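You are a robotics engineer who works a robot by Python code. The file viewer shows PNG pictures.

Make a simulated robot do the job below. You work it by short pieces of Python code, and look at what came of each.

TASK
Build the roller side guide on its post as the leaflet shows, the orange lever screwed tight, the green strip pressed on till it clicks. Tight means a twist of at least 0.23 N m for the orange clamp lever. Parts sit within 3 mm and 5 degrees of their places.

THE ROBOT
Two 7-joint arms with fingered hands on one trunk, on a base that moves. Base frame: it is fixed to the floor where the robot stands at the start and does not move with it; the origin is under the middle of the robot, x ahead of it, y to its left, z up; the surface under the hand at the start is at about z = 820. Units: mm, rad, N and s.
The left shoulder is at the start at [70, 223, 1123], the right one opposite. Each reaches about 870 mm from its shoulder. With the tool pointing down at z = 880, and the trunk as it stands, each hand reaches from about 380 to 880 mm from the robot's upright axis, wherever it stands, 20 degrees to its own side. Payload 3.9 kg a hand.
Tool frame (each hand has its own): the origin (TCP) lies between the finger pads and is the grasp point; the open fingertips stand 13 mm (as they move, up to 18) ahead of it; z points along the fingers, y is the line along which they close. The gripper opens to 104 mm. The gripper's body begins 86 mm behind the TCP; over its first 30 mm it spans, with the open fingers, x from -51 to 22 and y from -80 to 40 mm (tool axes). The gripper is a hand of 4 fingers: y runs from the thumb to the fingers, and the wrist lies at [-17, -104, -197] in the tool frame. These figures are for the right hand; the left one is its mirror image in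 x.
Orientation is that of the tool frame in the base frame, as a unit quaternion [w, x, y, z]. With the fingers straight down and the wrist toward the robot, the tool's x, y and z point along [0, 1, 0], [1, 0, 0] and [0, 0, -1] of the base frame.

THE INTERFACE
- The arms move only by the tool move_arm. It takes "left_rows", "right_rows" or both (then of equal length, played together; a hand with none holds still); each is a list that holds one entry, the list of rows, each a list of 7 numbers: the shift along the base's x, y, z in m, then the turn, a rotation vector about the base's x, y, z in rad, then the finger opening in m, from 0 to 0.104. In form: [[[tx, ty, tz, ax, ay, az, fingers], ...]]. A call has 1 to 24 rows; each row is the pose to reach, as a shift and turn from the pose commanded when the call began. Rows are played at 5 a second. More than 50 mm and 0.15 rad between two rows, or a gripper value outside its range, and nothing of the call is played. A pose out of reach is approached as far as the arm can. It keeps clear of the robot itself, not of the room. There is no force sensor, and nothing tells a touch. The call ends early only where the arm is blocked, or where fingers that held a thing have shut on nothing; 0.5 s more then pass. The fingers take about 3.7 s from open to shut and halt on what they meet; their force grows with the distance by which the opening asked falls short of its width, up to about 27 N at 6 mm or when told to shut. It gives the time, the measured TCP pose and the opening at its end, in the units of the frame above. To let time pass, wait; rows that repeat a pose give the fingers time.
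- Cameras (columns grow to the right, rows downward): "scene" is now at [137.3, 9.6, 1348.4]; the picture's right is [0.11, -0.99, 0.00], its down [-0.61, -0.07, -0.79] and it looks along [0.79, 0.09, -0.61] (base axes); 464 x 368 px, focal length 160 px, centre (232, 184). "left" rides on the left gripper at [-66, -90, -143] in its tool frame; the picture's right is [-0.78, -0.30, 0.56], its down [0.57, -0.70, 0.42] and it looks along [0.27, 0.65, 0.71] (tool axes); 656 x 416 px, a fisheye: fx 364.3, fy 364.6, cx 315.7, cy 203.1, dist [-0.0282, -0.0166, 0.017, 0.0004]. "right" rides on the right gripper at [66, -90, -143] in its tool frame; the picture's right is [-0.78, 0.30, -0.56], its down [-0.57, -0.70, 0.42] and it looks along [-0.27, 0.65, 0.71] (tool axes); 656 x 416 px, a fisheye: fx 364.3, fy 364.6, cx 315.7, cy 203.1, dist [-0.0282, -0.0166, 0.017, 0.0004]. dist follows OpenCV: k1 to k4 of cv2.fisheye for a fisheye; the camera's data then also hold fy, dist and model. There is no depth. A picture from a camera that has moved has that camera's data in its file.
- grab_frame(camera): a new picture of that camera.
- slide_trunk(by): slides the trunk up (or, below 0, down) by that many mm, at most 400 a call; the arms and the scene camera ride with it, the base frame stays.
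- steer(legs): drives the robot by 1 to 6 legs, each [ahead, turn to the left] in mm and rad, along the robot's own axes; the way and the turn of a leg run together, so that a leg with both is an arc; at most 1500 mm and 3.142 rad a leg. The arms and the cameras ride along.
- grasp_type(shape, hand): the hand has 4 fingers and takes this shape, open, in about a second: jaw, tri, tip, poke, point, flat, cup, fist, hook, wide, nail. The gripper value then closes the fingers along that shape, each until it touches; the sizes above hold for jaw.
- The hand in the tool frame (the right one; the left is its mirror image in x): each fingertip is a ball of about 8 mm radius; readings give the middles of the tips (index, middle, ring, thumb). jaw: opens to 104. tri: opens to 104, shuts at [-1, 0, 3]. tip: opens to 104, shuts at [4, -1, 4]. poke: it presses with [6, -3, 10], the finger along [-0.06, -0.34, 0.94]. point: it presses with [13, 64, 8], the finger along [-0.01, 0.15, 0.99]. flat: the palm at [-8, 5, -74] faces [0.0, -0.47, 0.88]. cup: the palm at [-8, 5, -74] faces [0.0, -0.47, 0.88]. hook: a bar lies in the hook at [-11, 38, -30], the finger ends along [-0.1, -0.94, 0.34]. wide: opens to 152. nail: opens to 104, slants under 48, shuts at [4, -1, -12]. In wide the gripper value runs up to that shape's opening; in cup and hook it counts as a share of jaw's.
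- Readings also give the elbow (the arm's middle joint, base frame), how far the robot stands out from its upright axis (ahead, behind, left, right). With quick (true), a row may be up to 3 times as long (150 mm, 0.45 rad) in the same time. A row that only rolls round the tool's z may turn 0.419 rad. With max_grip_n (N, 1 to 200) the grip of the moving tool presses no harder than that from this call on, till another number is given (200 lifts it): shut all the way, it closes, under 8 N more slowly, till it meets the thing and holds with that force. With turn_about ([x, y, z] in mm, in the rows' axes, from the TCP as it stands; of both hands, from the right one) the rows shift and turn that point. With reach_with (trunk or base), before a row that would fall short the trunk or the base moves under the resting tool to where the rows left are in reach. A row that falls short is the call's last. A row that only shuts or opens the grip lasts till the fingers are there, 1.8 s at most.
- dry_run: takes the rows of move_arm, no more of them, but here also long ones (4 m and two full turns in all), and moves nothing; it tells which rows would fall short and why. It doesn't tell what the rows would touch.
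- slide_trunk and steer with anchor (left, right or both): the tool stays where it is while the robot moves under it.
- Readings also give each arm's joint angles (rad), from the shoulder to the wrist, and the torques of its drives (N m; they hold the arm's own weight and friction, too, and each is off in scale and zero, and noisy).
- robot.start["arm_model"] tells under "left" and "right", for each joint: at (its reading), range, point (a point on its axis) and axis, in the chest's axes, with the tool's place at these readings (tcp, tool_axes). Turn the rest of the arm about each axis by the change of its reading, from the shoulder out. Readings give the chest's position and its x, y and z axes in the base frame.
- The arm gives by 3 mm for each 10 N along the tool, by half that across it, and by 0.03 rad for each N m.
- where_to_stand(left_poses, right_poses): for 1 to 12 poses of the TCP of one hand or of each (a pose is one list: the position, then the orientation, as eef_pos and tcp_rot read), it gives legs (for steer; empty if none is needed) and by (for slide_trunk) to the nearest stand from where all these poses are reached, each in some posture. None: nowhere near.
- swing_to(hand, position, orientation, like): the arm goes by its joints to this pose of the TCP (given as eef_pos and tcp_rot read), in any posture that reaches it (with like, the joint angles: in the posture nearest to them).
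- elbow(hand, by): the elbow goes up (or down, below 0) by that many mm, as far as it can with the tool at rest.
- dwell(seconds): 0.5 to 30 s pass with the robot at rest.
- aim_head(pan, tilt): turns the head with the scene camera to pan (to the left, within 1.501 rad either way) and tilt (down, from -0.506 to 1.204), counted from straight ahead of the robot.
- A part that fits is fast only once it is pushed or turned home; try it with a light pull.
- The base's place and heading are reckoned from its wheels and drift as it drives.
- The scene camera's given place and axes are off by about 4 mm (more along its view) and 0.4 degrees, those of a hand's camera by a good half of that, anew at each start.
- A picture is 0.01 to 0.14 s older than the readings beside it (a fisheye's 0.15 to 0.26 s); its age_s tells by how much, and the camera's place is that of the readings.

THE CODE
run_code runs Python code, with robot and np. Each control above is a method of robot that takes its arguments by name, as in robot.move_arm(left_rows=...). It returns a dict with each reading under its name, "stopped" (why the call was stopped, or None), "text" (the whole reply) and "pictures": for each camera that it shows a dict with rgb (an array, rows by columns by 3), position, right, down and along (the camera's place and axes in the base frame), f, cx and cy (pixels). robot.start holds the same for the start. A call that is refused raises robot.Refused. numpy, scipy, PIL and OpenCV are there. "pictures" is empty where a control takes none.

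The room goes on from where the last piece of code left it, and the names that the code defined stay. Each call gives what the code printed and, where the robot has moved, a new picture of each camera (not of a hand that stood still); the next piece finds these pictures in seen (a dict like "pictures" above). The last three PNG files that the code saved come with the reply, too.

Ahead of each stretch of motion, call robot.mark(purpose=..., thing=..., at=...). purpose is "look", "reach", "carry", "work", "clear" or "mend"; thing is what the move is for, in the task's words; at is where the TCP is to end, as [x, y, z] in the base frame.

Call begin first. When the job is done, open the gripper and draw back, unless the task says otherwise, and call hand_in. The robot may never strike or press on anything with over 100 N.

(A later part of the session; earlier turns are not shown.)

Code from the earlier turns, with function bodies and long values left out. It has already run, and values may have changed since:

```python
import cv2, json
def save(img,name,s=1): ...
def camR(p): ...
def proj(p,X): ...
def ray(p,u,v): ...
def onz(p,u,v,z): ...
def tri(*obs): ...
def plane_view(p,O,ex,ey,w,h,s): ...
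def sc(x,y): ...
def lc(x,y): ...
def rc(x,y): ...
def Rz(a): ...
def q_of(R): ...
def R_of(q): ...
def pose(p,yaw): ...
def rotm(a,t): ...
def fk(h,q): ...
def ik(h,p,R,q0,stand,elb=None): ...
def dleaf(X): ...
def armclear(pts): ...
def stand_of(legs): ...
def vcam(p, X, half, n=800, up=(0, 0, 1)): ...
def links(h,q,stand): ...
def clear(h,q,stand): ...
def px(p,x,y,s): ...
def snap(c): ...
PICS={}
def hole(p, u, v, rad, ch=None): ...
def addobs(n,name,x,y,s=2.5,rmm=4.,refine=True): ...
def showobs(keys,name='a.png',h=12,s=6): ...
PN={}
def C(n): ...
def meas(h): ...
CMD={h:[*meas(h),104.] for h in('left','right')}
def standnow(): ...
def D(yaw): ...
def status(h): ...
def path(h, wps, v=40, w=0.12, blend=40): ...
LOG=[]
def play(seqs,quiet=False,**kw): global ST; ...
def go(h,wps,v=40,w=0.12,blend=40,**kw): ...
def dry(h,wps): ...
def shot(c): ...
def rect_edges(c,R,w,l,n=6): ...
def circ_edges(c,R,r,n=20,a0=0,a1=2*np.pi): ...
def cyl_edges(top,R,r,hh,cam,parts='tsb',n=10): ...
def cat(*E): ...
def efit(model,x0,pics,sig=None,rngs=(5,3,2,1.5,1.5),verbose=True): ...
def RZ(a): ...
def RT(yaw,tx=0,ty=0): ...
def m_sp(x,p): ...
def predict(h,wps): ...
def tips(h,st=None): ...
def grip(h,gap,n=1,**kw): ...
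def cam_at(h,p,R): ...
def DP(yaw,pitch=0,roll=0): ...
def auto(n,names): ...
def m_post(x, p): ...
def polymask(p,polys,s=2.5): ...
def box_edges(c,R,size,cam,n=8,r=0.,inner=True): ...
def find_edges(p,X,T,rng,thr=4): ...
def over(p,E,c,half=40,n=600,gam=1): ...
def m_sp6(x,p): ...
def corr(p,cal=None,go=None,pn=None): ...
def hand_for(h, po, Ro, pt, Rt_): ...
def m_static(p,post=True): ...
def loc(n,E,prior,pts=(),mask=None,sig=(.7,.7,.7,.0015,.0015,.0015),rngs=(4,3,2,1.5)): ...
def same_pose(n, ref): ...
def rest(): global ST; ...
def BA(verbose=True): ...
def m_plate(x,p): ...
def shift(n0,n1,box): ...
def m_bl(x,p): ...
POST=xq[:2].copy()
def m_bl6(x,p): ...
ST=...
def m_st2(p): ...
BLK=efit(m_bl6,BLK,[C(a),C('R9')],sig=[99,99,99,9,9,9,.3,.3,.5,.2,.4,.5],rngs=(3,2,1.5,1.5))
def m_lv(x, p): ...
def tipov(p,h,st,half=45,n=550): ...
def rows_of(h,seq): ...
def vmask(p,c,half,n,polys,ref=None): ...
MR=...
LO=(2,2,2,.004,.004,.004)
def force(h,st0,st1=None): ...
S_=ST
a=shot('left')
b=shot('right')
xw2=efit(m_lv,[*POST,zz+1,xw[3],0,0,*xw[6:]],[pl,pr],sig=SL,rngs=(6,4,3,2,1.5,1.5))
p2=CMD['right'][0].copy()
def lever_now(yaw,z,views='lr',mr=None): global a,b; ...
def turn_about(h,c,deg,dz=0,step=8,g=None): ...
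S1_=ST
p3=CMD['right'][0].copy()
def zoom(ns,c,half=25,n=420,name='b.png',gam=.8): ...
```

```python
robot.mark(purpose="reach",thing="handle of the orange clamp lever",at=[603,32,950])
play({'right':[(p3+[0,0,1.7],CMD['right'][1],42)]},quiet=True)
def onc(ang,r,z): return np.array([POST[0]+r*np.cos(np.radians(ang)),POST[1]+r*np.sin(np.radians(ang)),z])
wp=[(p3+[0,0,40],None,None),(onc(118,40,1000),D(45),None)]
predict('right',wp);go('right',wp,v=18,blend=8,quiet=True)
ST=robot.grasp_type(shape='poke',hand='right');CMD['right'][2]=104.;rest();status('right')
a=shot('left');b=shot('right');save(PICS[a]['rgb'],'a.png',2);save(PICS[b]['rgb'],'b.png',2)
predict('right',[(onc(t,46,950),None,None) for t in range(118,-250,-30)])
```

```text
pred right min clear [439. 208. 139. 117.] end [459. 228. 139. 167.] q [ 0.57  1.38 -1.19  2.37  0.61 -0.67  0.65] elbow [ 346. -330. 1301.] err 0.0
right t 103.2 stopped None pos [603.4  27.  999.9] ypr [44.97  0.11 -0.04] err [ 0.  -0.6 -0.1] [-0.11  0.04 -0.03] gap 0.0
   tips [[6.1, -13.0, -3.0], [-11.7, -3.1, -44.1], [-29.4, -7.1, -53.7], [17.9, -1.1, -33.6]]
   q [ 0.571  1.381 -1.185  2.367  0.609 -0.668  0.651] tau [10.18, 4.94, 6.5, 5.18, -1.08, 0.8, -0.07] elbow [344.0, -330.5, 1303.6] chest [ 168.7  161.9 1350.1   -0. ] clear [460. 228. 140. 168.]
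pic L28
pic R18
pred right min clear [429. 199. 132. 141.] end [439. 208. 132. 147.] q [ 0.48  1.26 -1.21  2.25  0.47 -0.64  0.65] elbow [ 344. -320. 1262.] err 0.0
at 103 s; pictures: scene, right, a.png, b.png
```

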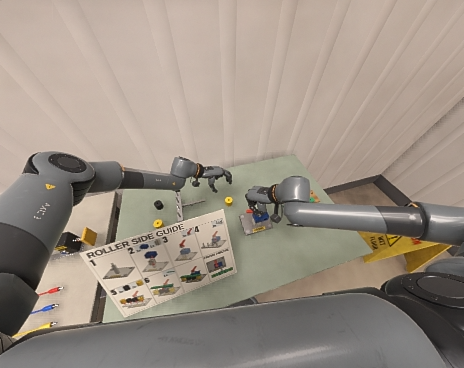

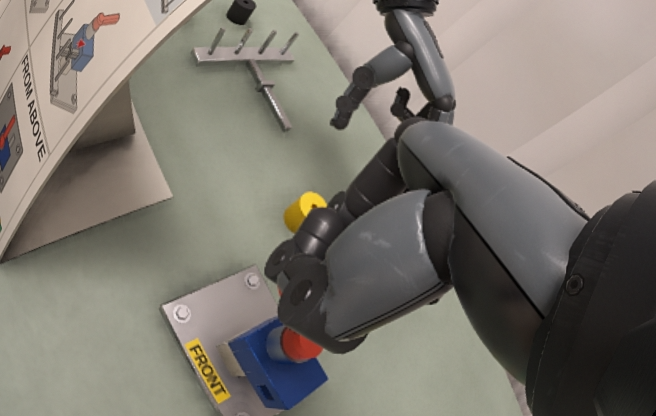

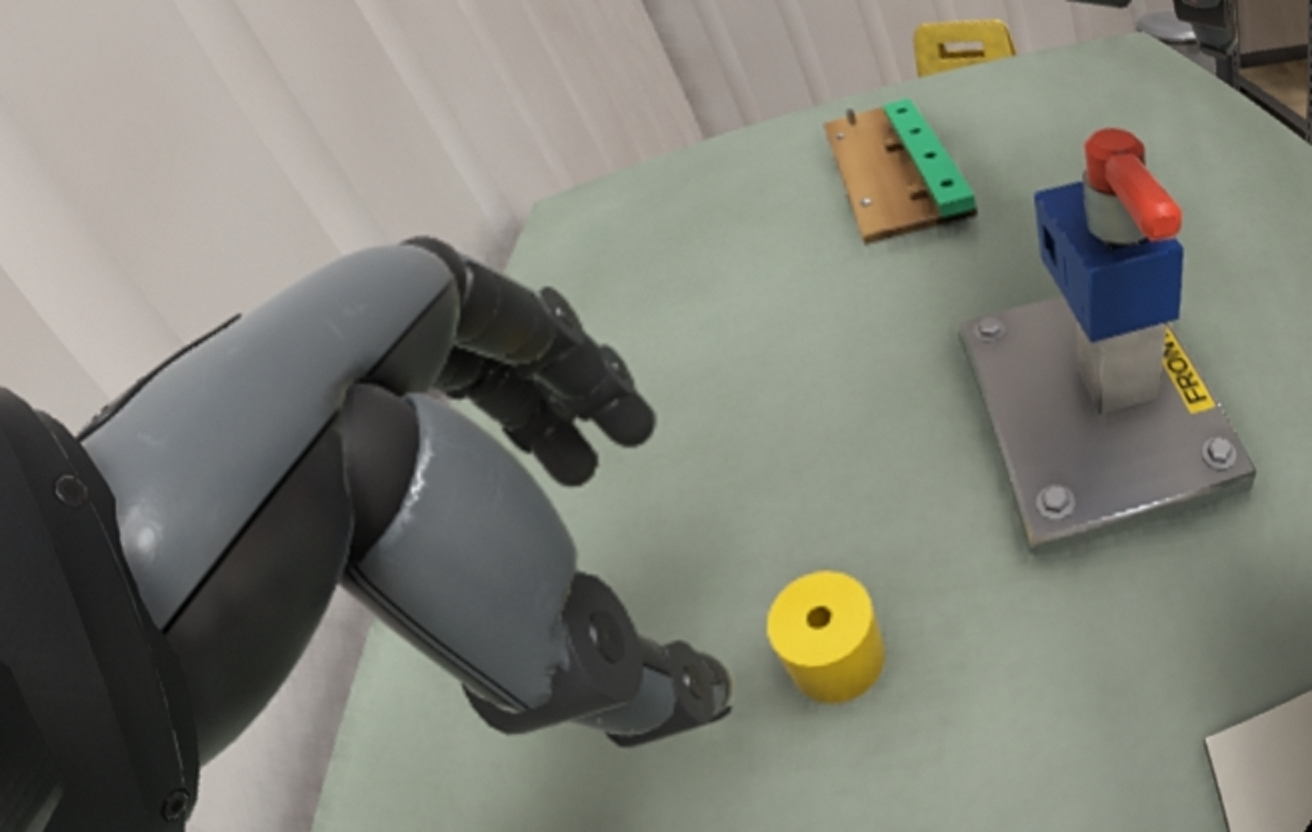

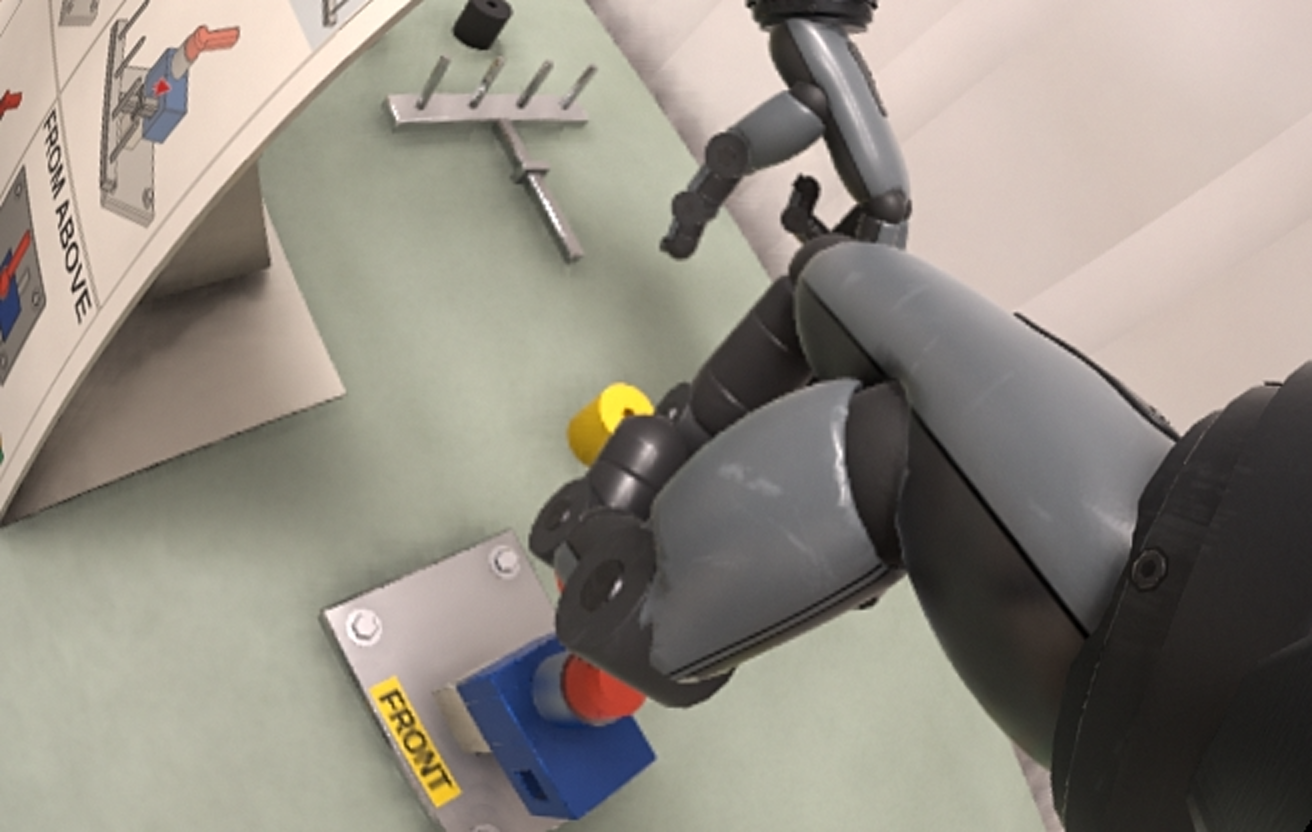

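```python
TIP=np.array([6,-1,2.5]);RC=D(45)
go('right',[(onc(126,45,972)-RC.apply(TIP),RC,104)],v=10);rest()
a=shot('left');PN[a]=same_pose(a,'L21');save(over(C(a),None,[*POST,960],70,800,.7),'a.png')
```

```text
right t 104.8 stopped None pos [601.4  25.2 974.3] ypr [44.97  0.11 -0.04] err [ 0.7  0.  -0.2] [-0.11  0.04 -0.03] gap 0.0
   tips [[6.5, -0.4, 3.1], [-11.7, -3.1, -44.1], [-29.4, -7.1, -53.7], [6.7, -4.8, -40.7]]
   q [ 0.52   1.337 -1.201  2.314  0.538 -0.641  0.653] tau [9.54, 5.8, 6.23, 5.03, -1.19, 0.89, -0.04] elbow [342.2, -325.5, 1286.4] chest [ 168.8  161.9 1350.1   -0. ] clear [453. 222. 140. 161.]
pic L29
at 105 s; pictures: scene, right, a.png
```

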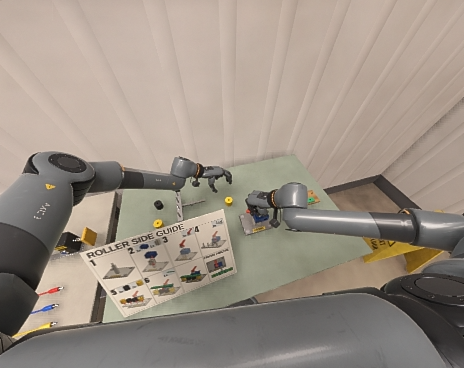

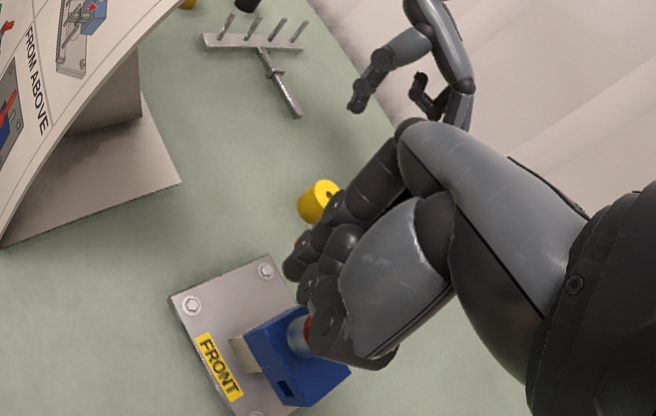

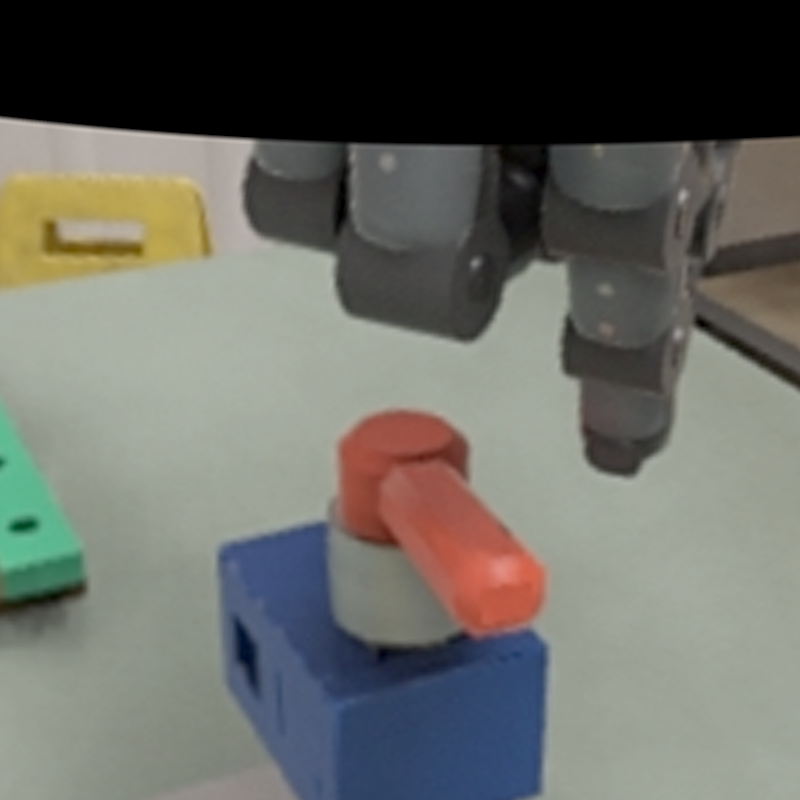

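```python
TIP=np.array([6.5,-.4,3.1]);RC=DP(45,10,0);RR=46
def tcp_c(ang,z,r=None): return onc(ang,RR if r is None else r,z)-RC.apply(TIP)
go('right',[(tcp_c(122,950),RC,104)],v=8,w=.06,quiet=True);S2_=ST
robot.mark(purpose="work",thing="orange clamp lever",at=tcp_c(110,949).tolist())
ANG=122.;ZT=950.
def crank(deg,step=15,quiet=True):
    global ANG,ZT
    n=int(np.ceil(deg/step));seq=[(tcp_c(ANG-deg*k/n,ZT-1.25*deg/360*k/n),RC,104) for k in range(1,n+1)]
    ANG-=deg;ZT-=1.25*deg/360;ok=play({'right':seq},quiet=quiet);return ok
def feel():
    t=np.array([np.sin(np.radians(ANG-18)),-np.cos(np.radians(ANG-18)),0]);F=force('right',S2_);tp=tips('right')[0]
    e=meas('right')[0]-CMD['right'][0];df=RC.apply(np.array(ST['right_fingertips'][0])-TIP)
    print('ang %.0f'%ANG,'Ft %.1f'%(-F@t),F.round(1),'arm lag %.1f'%(-e@t),'finger lag %.1f'%(-df@t),df.round(1));return -F@t,-e@t-df@t
crank(372,15.5,False);rest();feel()
x=lever_now(ANG+360-18,916,'l')
```

```text
right t 111.8 stopped None pos [611.   30.5 951.4] ypr [44.9  -9.93  0.02] err [ 0.1 -0.3 -0.4] [-0.03  0.07 -0.1 ] gap 0.0
   tips [[6.5, -0.4, 3.1], [-11.7, -3.1, -44.1], [-29.4, -7.1, -53.7], [6.1, -4.3, -40.0]]
   q [ 0.271  1.251 -1.063  2.206  0.293 -0.442  0.677] tau [8.17, 5.45, 6.17, 6.8, -1.11, 0.98, -0.04] elbow [306.8, -323.7, 1245.8] chest [ 168.5  162.7 1350.6   -0. ] clear [453. 224. 144. 160.]
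ang -250 Ft -0.7 [ 0.7 -0.1  0.6] arm lag 0.0 finger lag 0.0 [0. 0. 0.]
pic L30
pic R19
loc L30 [-3.23 -1.13 -1.63] [-4.1  4.5  5.8] med 0.23 167 [[-0.5, 0.1], [-0.4, -0.1], [-0.4, -0.0], [0.1, -0.2]]
loc R19 [-1.14  0.58  0.11] [ 4.7 -1.2 -2.4] med 0.31 113 []
fit [621.86  -4.34 920.37  91.01  -2.73   4.05  13.74  18.75  12.29  33.12   9.32  28.29  58.19  13.69  10.25] sd [0.47 1.9  1.28 0.3  0.37 0.65 0.03 0.03 0.03 0.03 0.03 0.03 0.03 0.03 0.03] med px 0.31 n 57
at 112 s; pictures: scene, right, a.png
```

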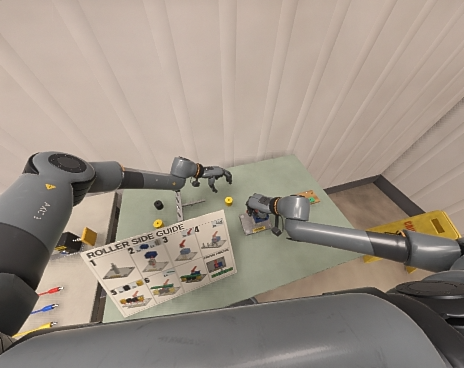

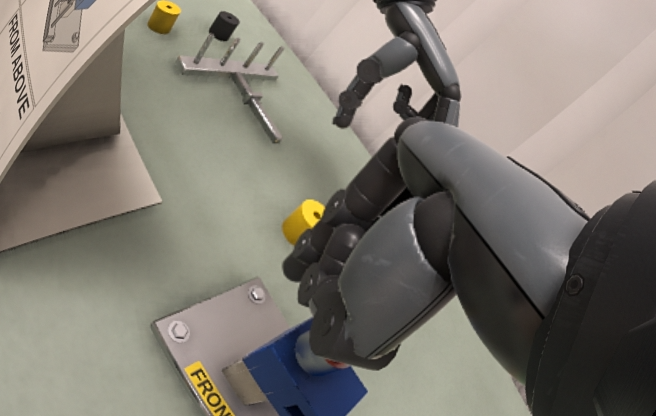

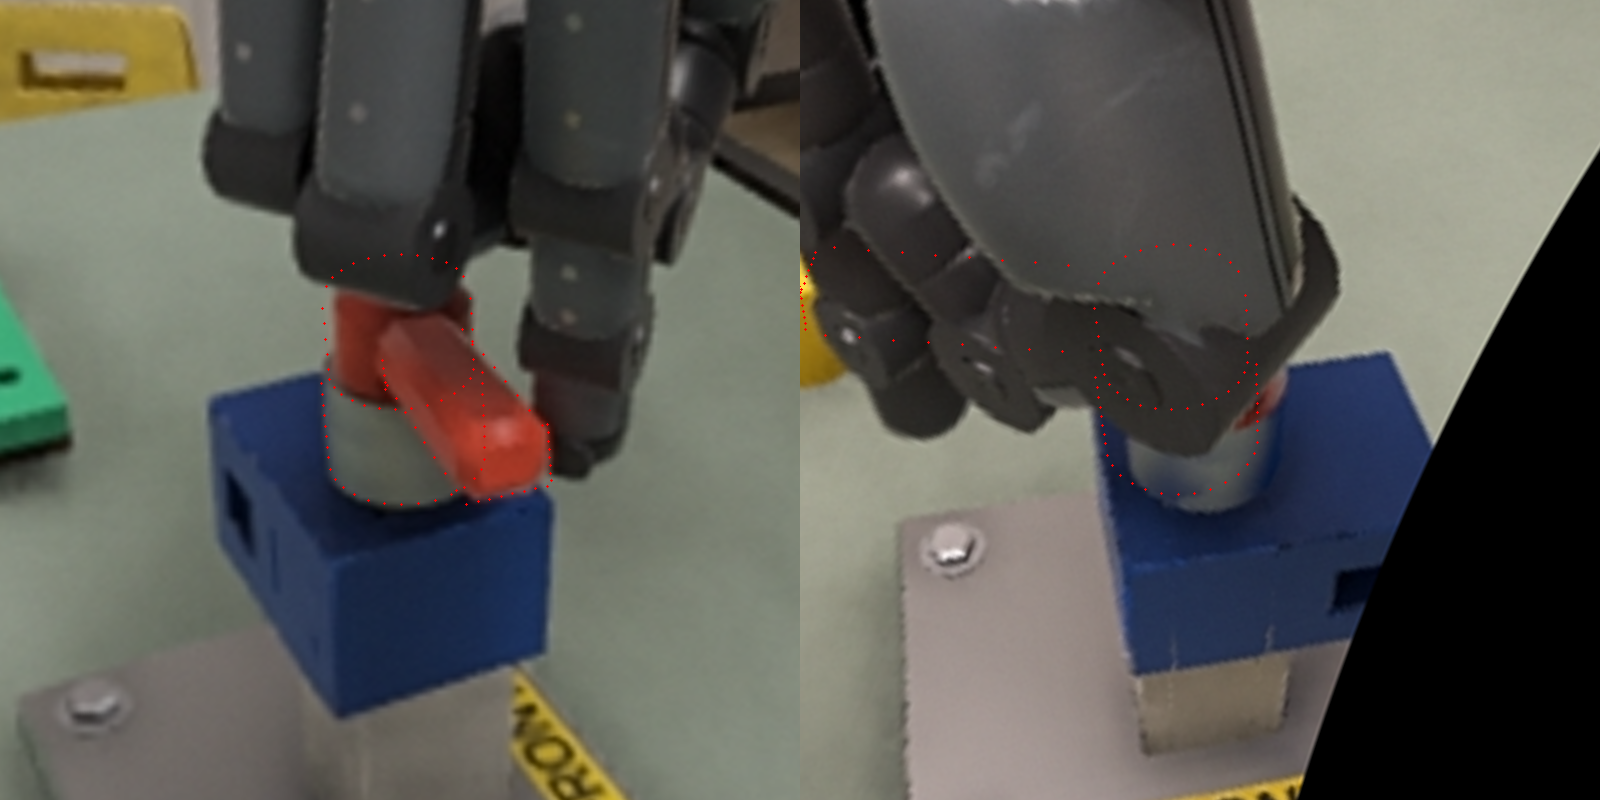

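```python
def dark(p):
    g=p['rgb'].astype(float);m=((g.max(2)-g.min(2)<16)&(g.max(2)<75)).astype(np.uint8);m=cv2.morphologyEx(m,cv2.MORPH_OPEN,np.ones((5,5)));q=dict(p);q['mask']=cv2.dilate(m,np.ones((3,3)));return q
def lever_z(n,yaw,z):
    p=dark(loc(n,m_st2,same_pose(n,'L21'),['s1','s2','s3','s4'],sig=(.4,.4,.4,.001,.001,.001)))
    x=efit(m_lv,[621.8,-7.8,z,yaw,0,0,*xw2[6:]],[p],sig=[.5,.02,9,50,.1,.1]+[.03]*9,rngs=(5,4,3,2,1.5,1.5),verbose=False);print(n,x[:4]);return x,over(p,m_lv(x,p),[*POST,930],62,550)
T=[lever_z(n,y,z)[1] for n,y,z in(('L25',224,917),('L28',90,917),('L30',91,916))];save(np.hstack(T),'a.png')
zoom(['L25','L28','L29','L30'],[*POST,920]);print(BLK[2]+BLK[8])
```

```text
loc L25 [-2.91 -0.23 -2.17] [-2.9  4.4  6.3] med 0.25 165 [[-0.7, 0.0], [-0.4, 0.0], [-0.1, -0.1], [0.0, -0.2]]
L25 [621.628  -7.8   918.321 222.241]
loc L28 [-2.98 -1.04 -1.78] [-4.   4.4  5.5] med 0.29 171 [[-0.4, -0.0], [-0.4, -0.1], [-0.4, -0.1], [0.1, -0.2]]
L28 [621.53   -7.8   917.739  88.775]
loc L30 [-3.19 -1.21 -1.57] [-3.9  4.3  5.4] med 0.24 166 [[-0.5, 0.0], [-0.4, -0.1], [-0.4, -0.0], [0.1, -0.2]]
L30 [621.702  -7.8   916.689  88.508]
913.392121948028
at 112 s; pictures: a.png, b.png
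```

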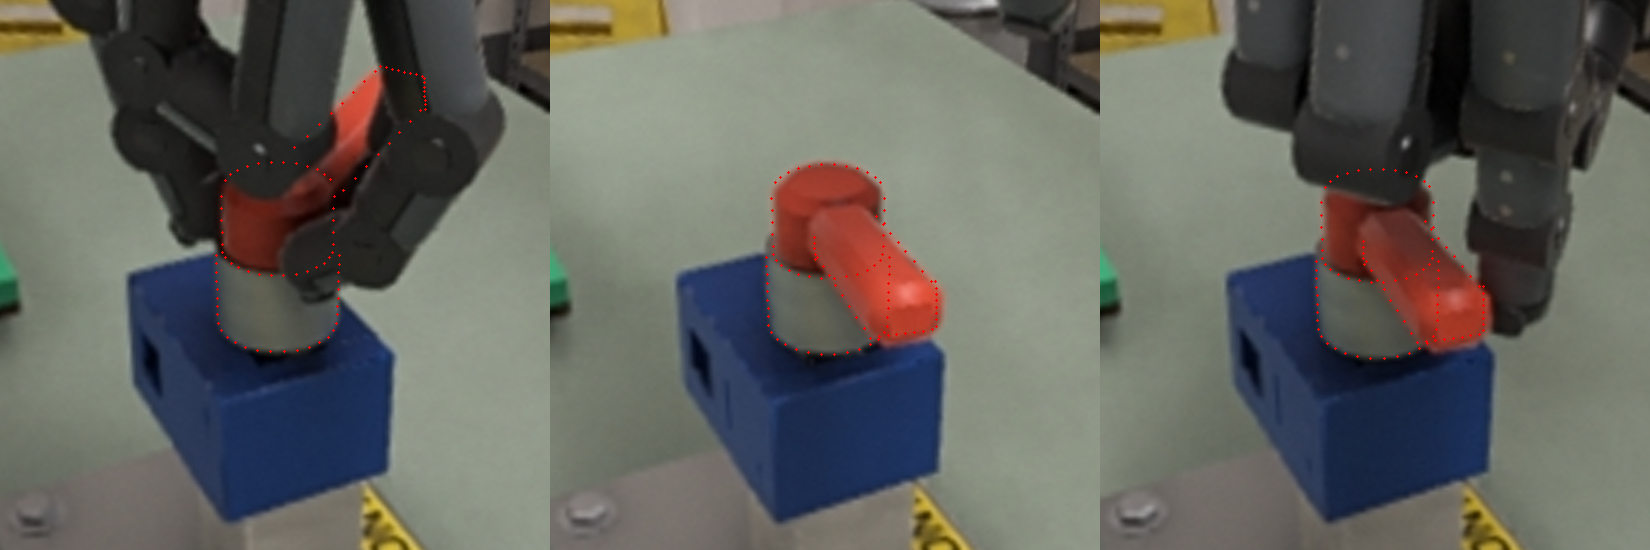

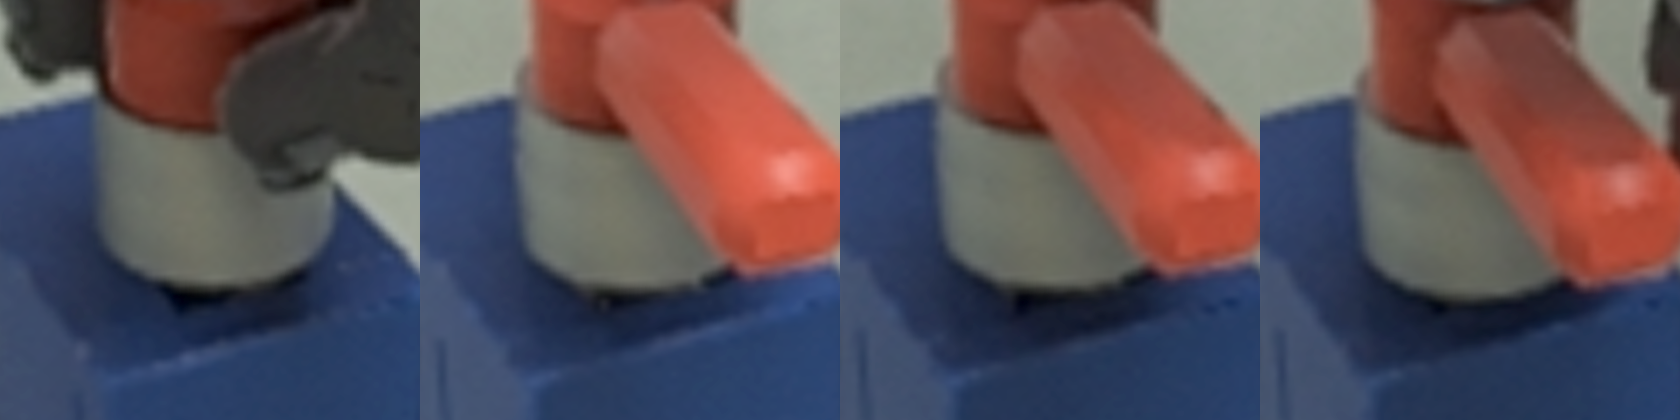

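```python
crank(360,15,False);rest();feel();a=shot('left');b=shot('right')
x,im=lever_z(a,90,915.5);save(im,'a.png');zoom(['L28','L30',a,b],[*POST,920])
```

```text
right t 117.5 stopped None pos [611.3  31.7 951.9] ypr [44.9  -9.93  0.02] err [0.4 0.9 1.3] [-0.03  0.07 -0.1 ] gap 0.0
   tips [[7.7, -1.2, 2.3], [-11.7, -3.1, -44.1], [-29.4, -7.1, -53.7], [6.1, -4.3, -40.0]]
   q [ 0.222  1.22  -1.002  2.208  0.342 -0.468  0.6  ] tau [8.49, 5.28, 6.37, 6.09, -1.09, 0.95, -0.04] elbow [300.6, -325.2, 1235.0] chest [ 168.4  162.8 1350.6   -0. ] clear [450. 220. 144. 159.]
ang -610 Ft -1.9 [ 1.9  0.9 -1.4] arm lag -0.2 finger lag -0.9 [0.8 2.  0.3]
pic L31
pic R20
loc L31 [-3.06 -1.19 -1.56] [-3.8  4.5  5.4] med 0.21 161 [[-0.6, 0.1], [-0.4, -0.0], [-0.5, 0.0], [0.1, -0.2]]
L31 [621.68   -7.8   915.402  87.654]
at 118 s; pictures: scene, a.png, b.png
```

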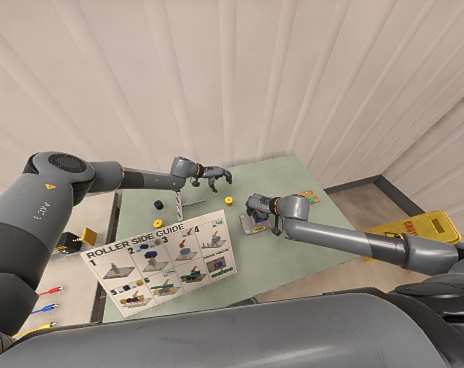

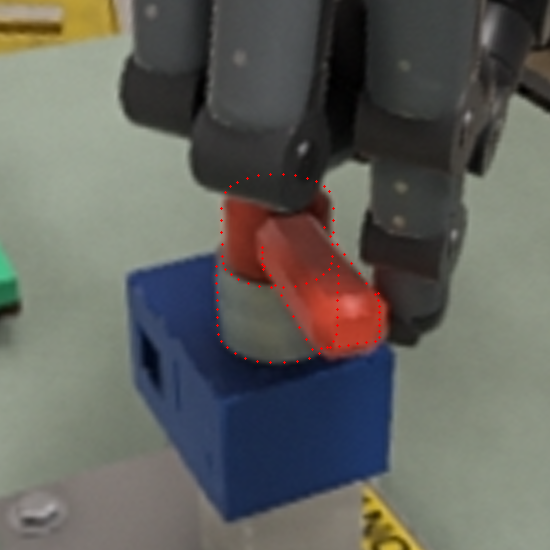

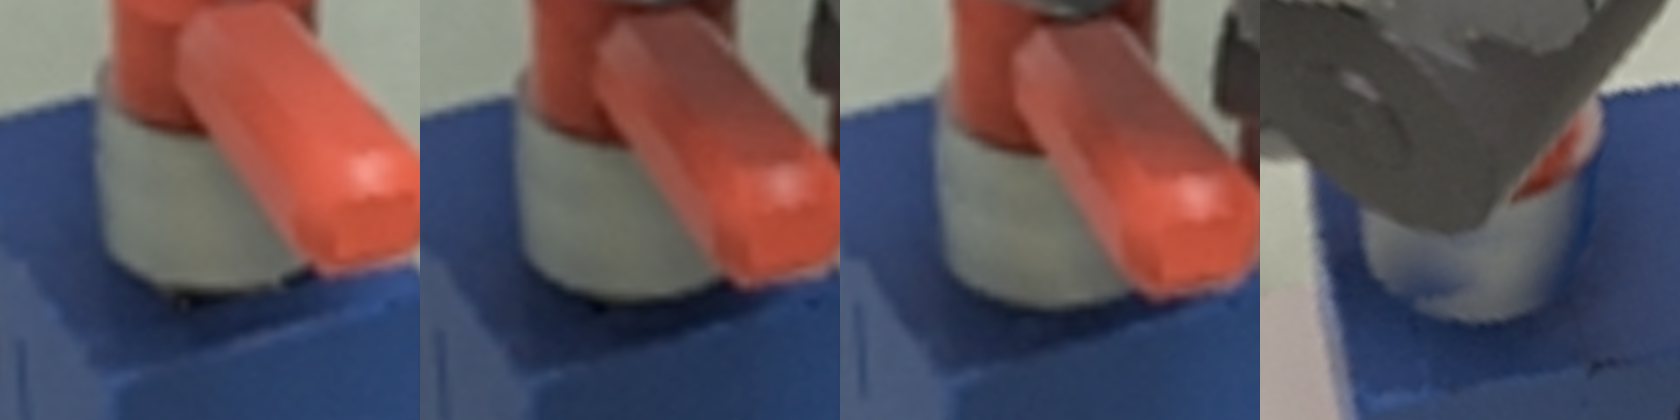

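```python
crank(180,15);f,l=feel()
k=0
while f<3.5 and l<3.5 and k<40:
    ok=crank(15,15);f,l=feel();k+=1
    if not ok:break
rest();feel();status('right');a=shot('left');b=shot('right')
x,im=lever_z(a,(ANG-18)%360,914);save(im,'a.png');zoom(['L30','L31',a,b],[*POST,920])
```

```text
ang -790 Ft -2.1 [-2.1  1.1  1.7] arm lag 0.3 finger lag -1.8 [-1.7 -0.9  0.8]
ang -805 Ft -1.7 [-1.5  0.7  0.8] arm lag -0.3 finger lag 0.7 [ 1.6  3.5 -0.9]
ang -820 Ft -0.5 [-0.   1.   0.3] arm lag -0.1 finger lag -0.8 [-1.2 -0.6 -0.1]
ang -835 Ft 0.2 [ 1.8  1.6 -1.2] arm lag 1.6 finger lag -0.5 [-1.3 -0.6  0.6]
ang -850 Ft 0.1 [ 3.   1.8 -1.7] arm lag 0.3 finger lag -0.2 [-1.3 -0.6  0.6]
ang -865 Ft 0.2 [ 2.9  0.7 -0.4] arm lag 1.0 finger lag 0.2 [-1.3 -0.6  0.6]
ang -880 Ft 0.1 [ 2.  -0.   0.2] arm lag 0.1 finger lag -0.1 [-0.5  0.1 -0.3]
ang -895 Ft -0.7 [ 3.3 -0.  -0.6] arm lag 0.6 finger lag 0.1 [ 0.1 -0.1  0.6]
ang -910 Ft -2.0 [ 3.6  0.4 -2.3] arm lag 2.2 finger lag 0.5 [-0.9 -0.1  1.3]
ang -925 Ft 0.8 [-0.3 -0.8  2.4] arm lag -0.4 finger lag 0.7 [-0.5 -0.4  0.3]
ang -940 Ft -4.8 [ 4.4  2.  -3.3] arm lag 0.2 finger lag 1.6 [-1.6 -0.5  1.1]
ang -955 Ft -3.8 [ 3.4  1.6 -2.9] arm lag 0.3 finger lag 1.0 [-0.7 -0.9 -0.5]
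ang -970 Ft -0.5 [ 0.5 -0.2 -0.6] arm lag 0.1 finger lag 0.6 [-0.6  1.1  0.4]
ang -985 Ft -1.0 [ 1.3  1.1 -1.2] arm lag 0.0 finger lag 0.8 [-0.6  1.1  0.4]
ang -1000 Ft -0.2 [ 0.1 -0.2 -0.3] arm lag -0.5 finger lag 1.0 [-0.6  1.1  0.4]
ang -1015 Ft 0.8 [-3.2 -2.2  3.2] arm lag -0.3 finger lag 1.2 [-0.6  1.1  0.4]
ang -1030 Ft 0.9 [-2.9 -0.7  1.5] arm lag 0.1 finger lag 1.2 [-0.6  1.1  0.4]
ang -1045 Ft 1.2 [-2.2  0.6  0.4] arm lag -0.2 finger lag 1.2 [-0.6  1.1  0.4]
ang -1060 Ft 0.4 [-3.1  0.3  1.5] arm lag -0.4 finger lag 1.1 [-0.6  1.1  0.4]
ang -1075 Ft -1.3 [-3.9 -0.4  1.9] arm lag 0.3 finger lag 0.9 [-0.6  1.1  0.4]
ang -1090 Ft -0.4 [-1.9  0.6  0.4] arm lag -0.7 finger lag 0.7 [-0.6  1.1  0.4]
ang -1105 Ft -1.8 [-3.7  1.   1.8] arm lag -0.4 finger lag 0.4 [-0.6  1.1  0.4]
ang -1120 Ft 0.3 [-0.7  1.6 -0.8] arm lag -0.5 finger lag 0.1 [-0.6  1.1  0.4]
ang -1135 Ft -0.2 [-0.8  1.9 -0.9] arm lag -1.2 finger lag -0.3 [-0.6  1.1  0.4]
ang -1150 Ft 0.1 [ 0.   2.4 -1.5] arm lag -0.3 finger lag -0.6 [-0.6  1.1  0.4]
ang -1165 Ft -0.5 [-0.   2.3 -1. ] arm lag 0.5 finger lag -0.8 [-0.6  1.1  0.4]
ang -1180 Ft 0.5 [ 1.4  1.6 -0.7] arm lag 0.3 finger lag -1.0 [-0.6  1.1  0.4]
ang -1195 Ft 0.8 [ 3.4  2.5 -2.8] arm lag 0.3 finger lag -1.2 [-0.6  1.1  0.4]
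ang -1210 Ft 0.4 [ 3.2  1.5 -1.5] arm lag 0.1 finger lag -1.2 [-0.6  1.1  0.4]
ang -1225 Ft 1.1 [ 2.5 -0.4 -0.2] arm lag 0.9 finger lag -1.2 [-0.6  1.1  0.4]
ang -1240 Ft 1.7 [ 4.6 -1.5 -1.1] arm lag 0.7 finger lag 0.3 [-0.8 -0.3  0.5]
ang -1255 Ft 0.5 [ 5.7 -1.8 -3.8] arm lag 2.7 finger lag 1.4 [-1.3 -1.1  1.1]
ang -1255 Ft 1.1 [ 4.7 -2.2 -3.8] arm lag 2.9 finger lag 0.9 [-1.9 -0.5 -0.5]
right t 142.7 stopped None pos [579.7 -19.1 947.7] ypr [45.06 -9.82 -0.03] err [-1.1 -2.7 -0.6] [-0.15  0.1   0.05] gap 0.0
   tips [[7.5, -2.1, 3.3], [-11.7, -3.1, -44.1], [-29.4, -7.1, -53.7], [6.0, -5.0, -39.6]]
   q [-0.003  1.351 -0.85   2.258  0.375 -0.346  0.52 ] tau [7.53, 5.22, 5.96, 8.84, -0.9, 1.83, 0.12] elbow [255.2, -335.1, 1268.1] chest [ 168.5  161.3 1351.3   -0. ] clear [474. 272. 189. 214.]
pic L32
pic R21
loc L32 [-1.4   0.21 -1.78] [-3.1  4.   5.7] med 0.30 164 [[-0.3, -0.0], [-0.1, -0.0], [-0.0, -0.0], [0.4, -0.1]]
L32 [622.159  -7.803 913.269 166.07 ]
at 143 s; pictures: scene, right, a.png, b.png
```

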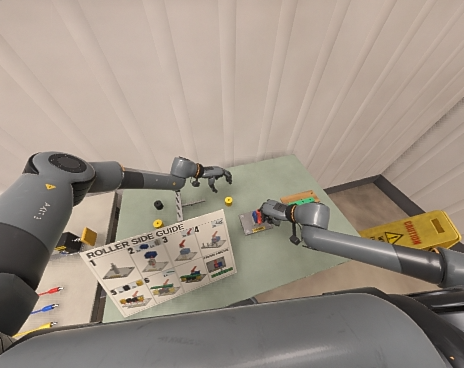

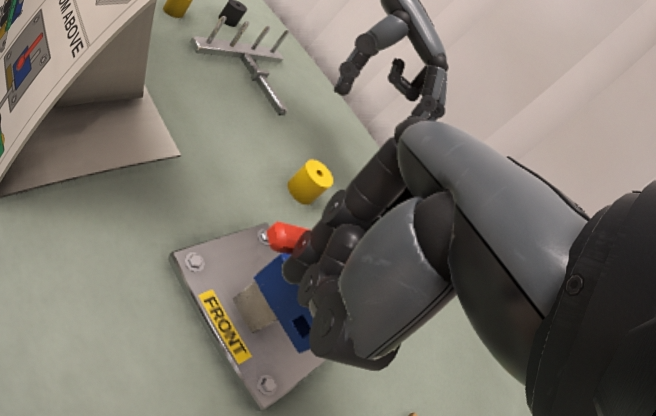

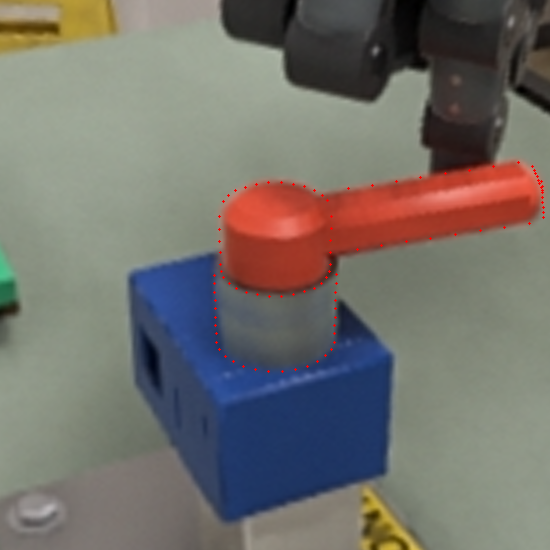

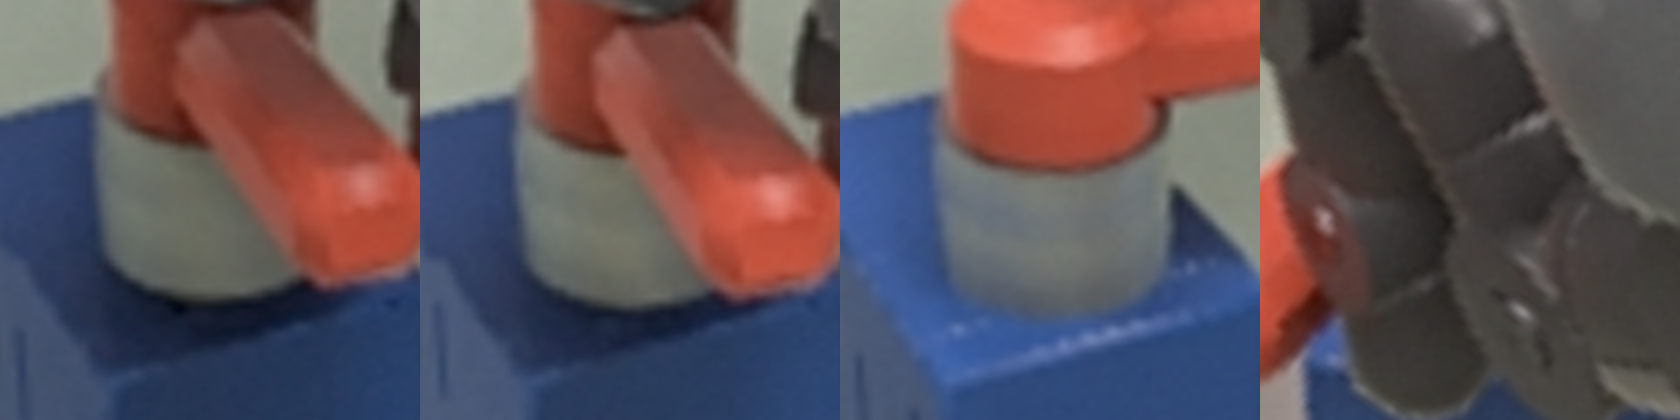

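```python
laps={}
for i,(c,st) in enumerate(LOG[-32:]): laps[-790-15*i]=st
for an in(-1165,-1180,-1195,-1210,-1225,-1240,-1255):
    s0,s1=laps[an+360],laps[an];F=force('right',s0,s1);t=np.array([np.sin(np.radians(an-18)),-np.cos(np.radians(an-18)),0])
    r=onc(an,RR,0)-onc(0,0,0)+7*t
    print(an,F.round(1),'Ft %.1f'%(-F@t),'twist %.3f'%(np.cross(r,F)[2]/1000),(np.array(s1['right_joint torques'])-s0['right_joint torques']).round(2),(np.array(s1['right_eef_pos'])-s0['right_eef_pos']).round(1))
print(force('right',laps[-895]))
```

```text
-1165 [ 1.8  1.7 -2.1] Ft 1.3 twist 0.073 [-0.53  0.49  0.56  0.23 -0.06 -0.17 -0.01] [ 0.7 -0.4 -2. ]
-1180 [ 1.7  0.7 -1.3] Ft 1.2 twist 0.062 [ 0.07  0.26 -0.35  0.46 -0.01 -0.08  0.03] [ 0.2 -0.5 -3.2]
-1195 [ 1.9  1.  -1.9] Ft 0.7 twist 0.044 [-0.94  0.46  0.21 -0.04  0.02  0.06  0.02] [-0.1  1.8 -1.8]
-1210 [ 0.4 -0.1  0.1] Ft 0.3 twist 0.016 [-0.01 -0.33  0.03  0.41  0.05 -0.07  0.03] [-0.4  0.  -2.7]
-1225 [-0.2 -1.   0. ] Ft 0.9 twist 0.035 [-0.01 -0.51  0.19  0.51  0.02  0.17 -0.02] [-0.6 -0.1 -3. ]
-1240 [ 2.8 -1.3 -1.5] Ft 1.4 twist 0.082 [-0.82 -1.19 -0.64  1.83  0.01  0.26  0.12] [ 0.6 -0.5 -2.3]
-1255 [ 2.5 -1.7 -3.3] Ft 1.1 twist 0.067 [ 0.83 -0.2  -0.12  1.87  0.18  0.7   0.13] [-0.7 -2.  -0.9]
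[ 1.582 -2.043 -3.241]
at 143 s; pictures: none, as the robot has not moved
```

```python
def ref_tau(an):
    ks=sorted(k for k in laps if -1150<=k<=-790);x=an+360
    while x<-1150:x+=360
    A=lambda t:np.stack([np.ones_like(t),np.cos(t),np.sin(t),np.cos(2*t),np.sin(2*t),np.cos(3*t),np.sin(3*t)],-1)
    c=np.linalg.lstsq(A(np.radians(ks)),np.array([laps[k]['right_joint torques'] for k in ks]),rcond=None)[0]
    return {'right_joint torques':A(np.radians(np.array(float(x))))@c}
LA=166.
def tighten(deg):
    global LA,a
    crank(deg,deg);rest();a=shot('left');x,im=lever_z(a,LA-deg/2,913.3);LA=x[3]
    r0=ref_tau(ANG);F=force('right',r0);t=np.array([np.sin(np.radians(LA)),-np.cos(np.radians(LA)),0]);r=tips('right')[0]-onc(0,0,0)+7*t
    print('>>',ANG%360,'lever %.1f'%LA,F.round(1),'Ft %.1f'%(-F@t),'twist %.3f'%(np.cross(r,F)[2]/1000),(np.array(ST['right_joint torques'])-r0['right_joint torques']).round(2),(meas('right')[0]-CMD['right'][0]).round(1),ST['right_fingertips'][0]);save(im,'a.png')
    return np.cross(r,F)[2]/1000
for k in range(3):
    if tighten(4)>.3:break
```

```text
pic L33
loc L33 [-1.31  0.36 -1.77] [-3.5  4.4  5.4] med 0.32 165 [[-0.3, 0.0], [-0.2, 0.0], [0.1, -0.0], [0.3, -0.1]]
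L33 [622.094  -7.802 913.291 159.973]
>> 181.0 lever 160.0 [ 1.1 -3.1 -1.3] Ft 2.5 twist 0.136 [ 0.16 -0.77 -0.12  1.55  0.18  0.78  0.11] [-0.7 -2.5 -0.8] [7.0, -1.3, 3.4]
pic L34
loc L34 [-1.16  0.49 -1.77] [-3.6  4.4  5.5] med 0.32 167 [[-0.3, 0.1], [-0.1, 0.1], [0.1, -0.0], [0.3, -0.1]]
L34 [621.959  -7.802 913.247 156.995]
>> 177.0 lever 157.0 [ 2.4 -3.7 -3.1] Ft 2.5 twist 0.143 [ 0.39 -0.96 -0.3   2.49  0.16  1.1   0.2 ] [ 0.2 -3.  -2.4] [7.3, 0.3, 2.8]
pic L35
loc L35 [-1.22  0.59 -1.78] [-3.7  4.7  5.5] med 0.31 164 [[-0.4, 0.1], [-0.1, 0.1], [0.1, -0.1], [0.3, -0.1]]
L35 [621.942  -7.802 913.242 152.855]
>> 173.0 lever 152.9 [ 2.1 -4.1 -2.8] Ft 2.7 twist 0.152 [ 0.08 -1.64  0.    2.72  0.13  1.08  0.21] [-0.1 -3.3 -0.7] [7.2, 0.7, 3.0]
at 146 s; pictures: scene, right, a.png
```

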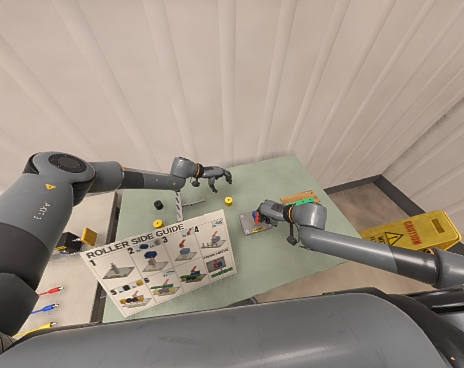

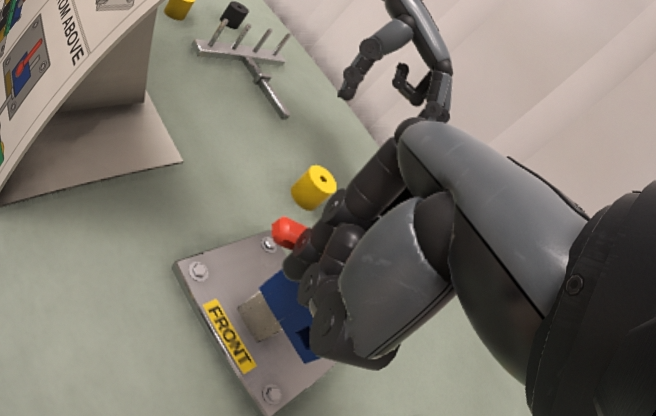

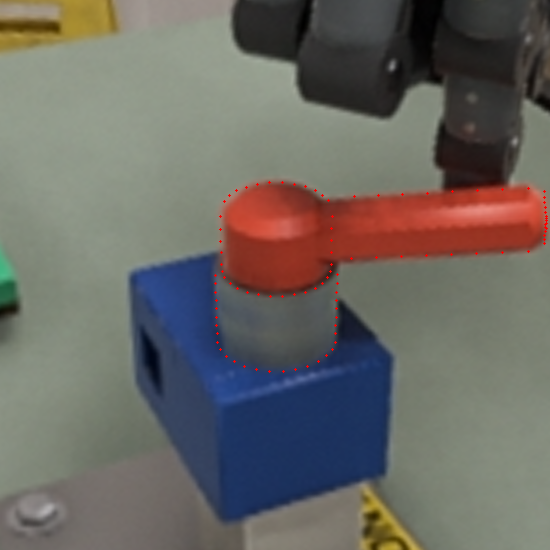

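```python
for k in range(6):
    if tighten(8)>.33:break
```

```text
pic L36
loc L36 [-2.02  0.85 -3.28] [-3.8  7.1  6.4] med 0.31 167 [[-0.3, 0.2], [-0.1, 0.2], [0.3, -0.0], [0.4, 0.0]]
L36 [621.806  -7.801 913.26  145.402]
>> 165.0 lever 145.4 [ 1.5 -7.2 -2.9] Ft 5.1 twist 0.276 [ 0.64 -2.75  0.07  3.95  0.21  1.72  0.25] [-1.4 -4.5 -2.3] [6.6, 0.6, 4.0]
pic L37
loc L37 [-1.88  1.09 -3.22] [-4.3  7.8  6.5] med 0.30 169 [[-0.3, 0.3], [-0.1, 0.3], [0.1, 0.1], [0.4, 0.1]]
L37 [621.612  -7.8   913.235 139.009]
>> 157.0 lever 139.0 [-0.1 -9.4 -2.8] Ft 7.2 twist 0.364 [ 1.49 -3.31  0.06  4.51  0.08  2.2   0.21] [-2.2 -5.3 -0.7] [5.8, 1.0, 2.8]
at 148 s; pictures: scene, right, a.png
```

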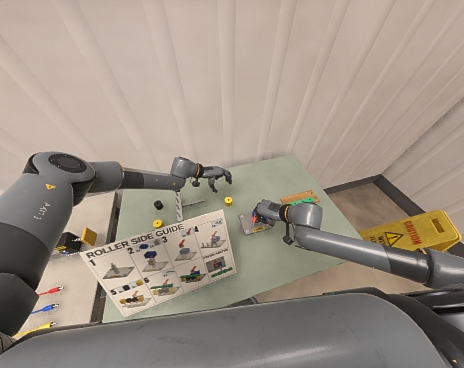

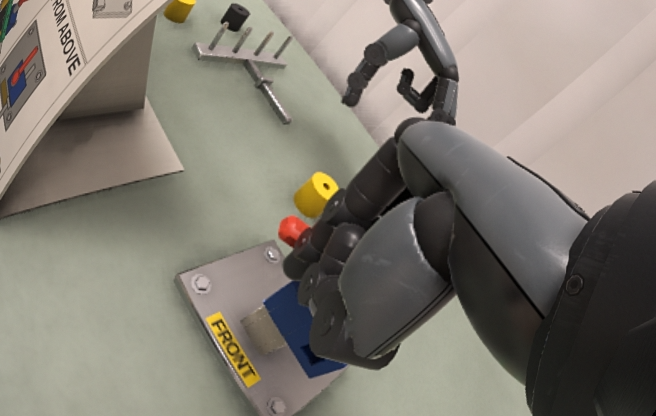

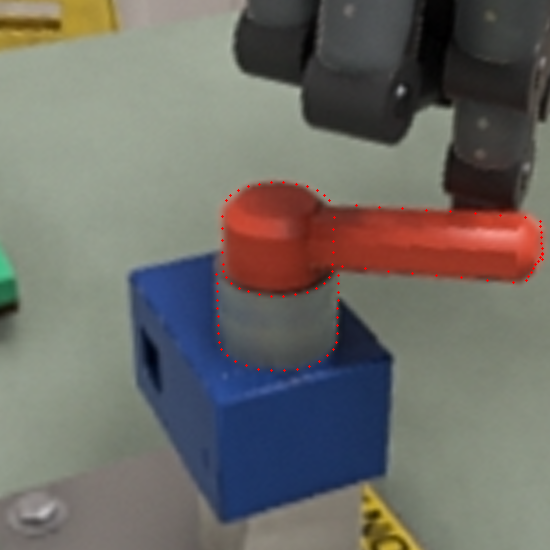

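```python
tighten(5);Sload=ST
robot.mark(purpose="clear",thing="orange clamp lever",at=tcp_c(ANG+20,1000).tolist())
go('right',[(tcp_c(ANG+15,ZT),None,None),(tcp_c(ANG+22,ZT+45),None,None)],v=10,blend=3,quiet=True)
rest();a=shot('left');x,im=lever_z(a,LA,913.3);save(im,'a.png');LEV=x
b=shot('right');save(PICS[b]['rgb'],'b.png',2)
c0=[772,350,838]
save(np.vstack([np.hstack([over(C(n),None,c0,105,550) for n in ns]) for ns in(('L8','L11','L17'),('R2','R6','R18'))]),'c.png')
```

```text
pic L38
loc L38 [-1.13  0.43 -3.03] [-4.8  7.7  5.2] med 0.32 172 [[-0.3, 0.3], [-0.0, 0.3], [0.2, 0.0], [0.3, 0.1]]
L38 [621.675  -7.799 913.09  135.172]
>> 152.0 lever 135.2 [ -1.5 -11.   -2. ] Ft 8.9 twist 0.442 [ 1.77 -3.69  0.29  4.49  0.09  2.47  0.27] [-3.  -5.8 -2.1] [5.8, 1.0, 2.8]
pic L39
loc L39 [-2.   -0.8  -2.29] [-4.3  5.9  6.9] med 0.32 162 [[-0.2, -0.0], [-0.1, -0.0], [-0.2, -0.2], [0.4, -0.2]]
L39 [621.581  -7.799 913.35  135.99 ]
pic R22
at 152 s; pictures: scene, right, a.png, b.png, c.png
```

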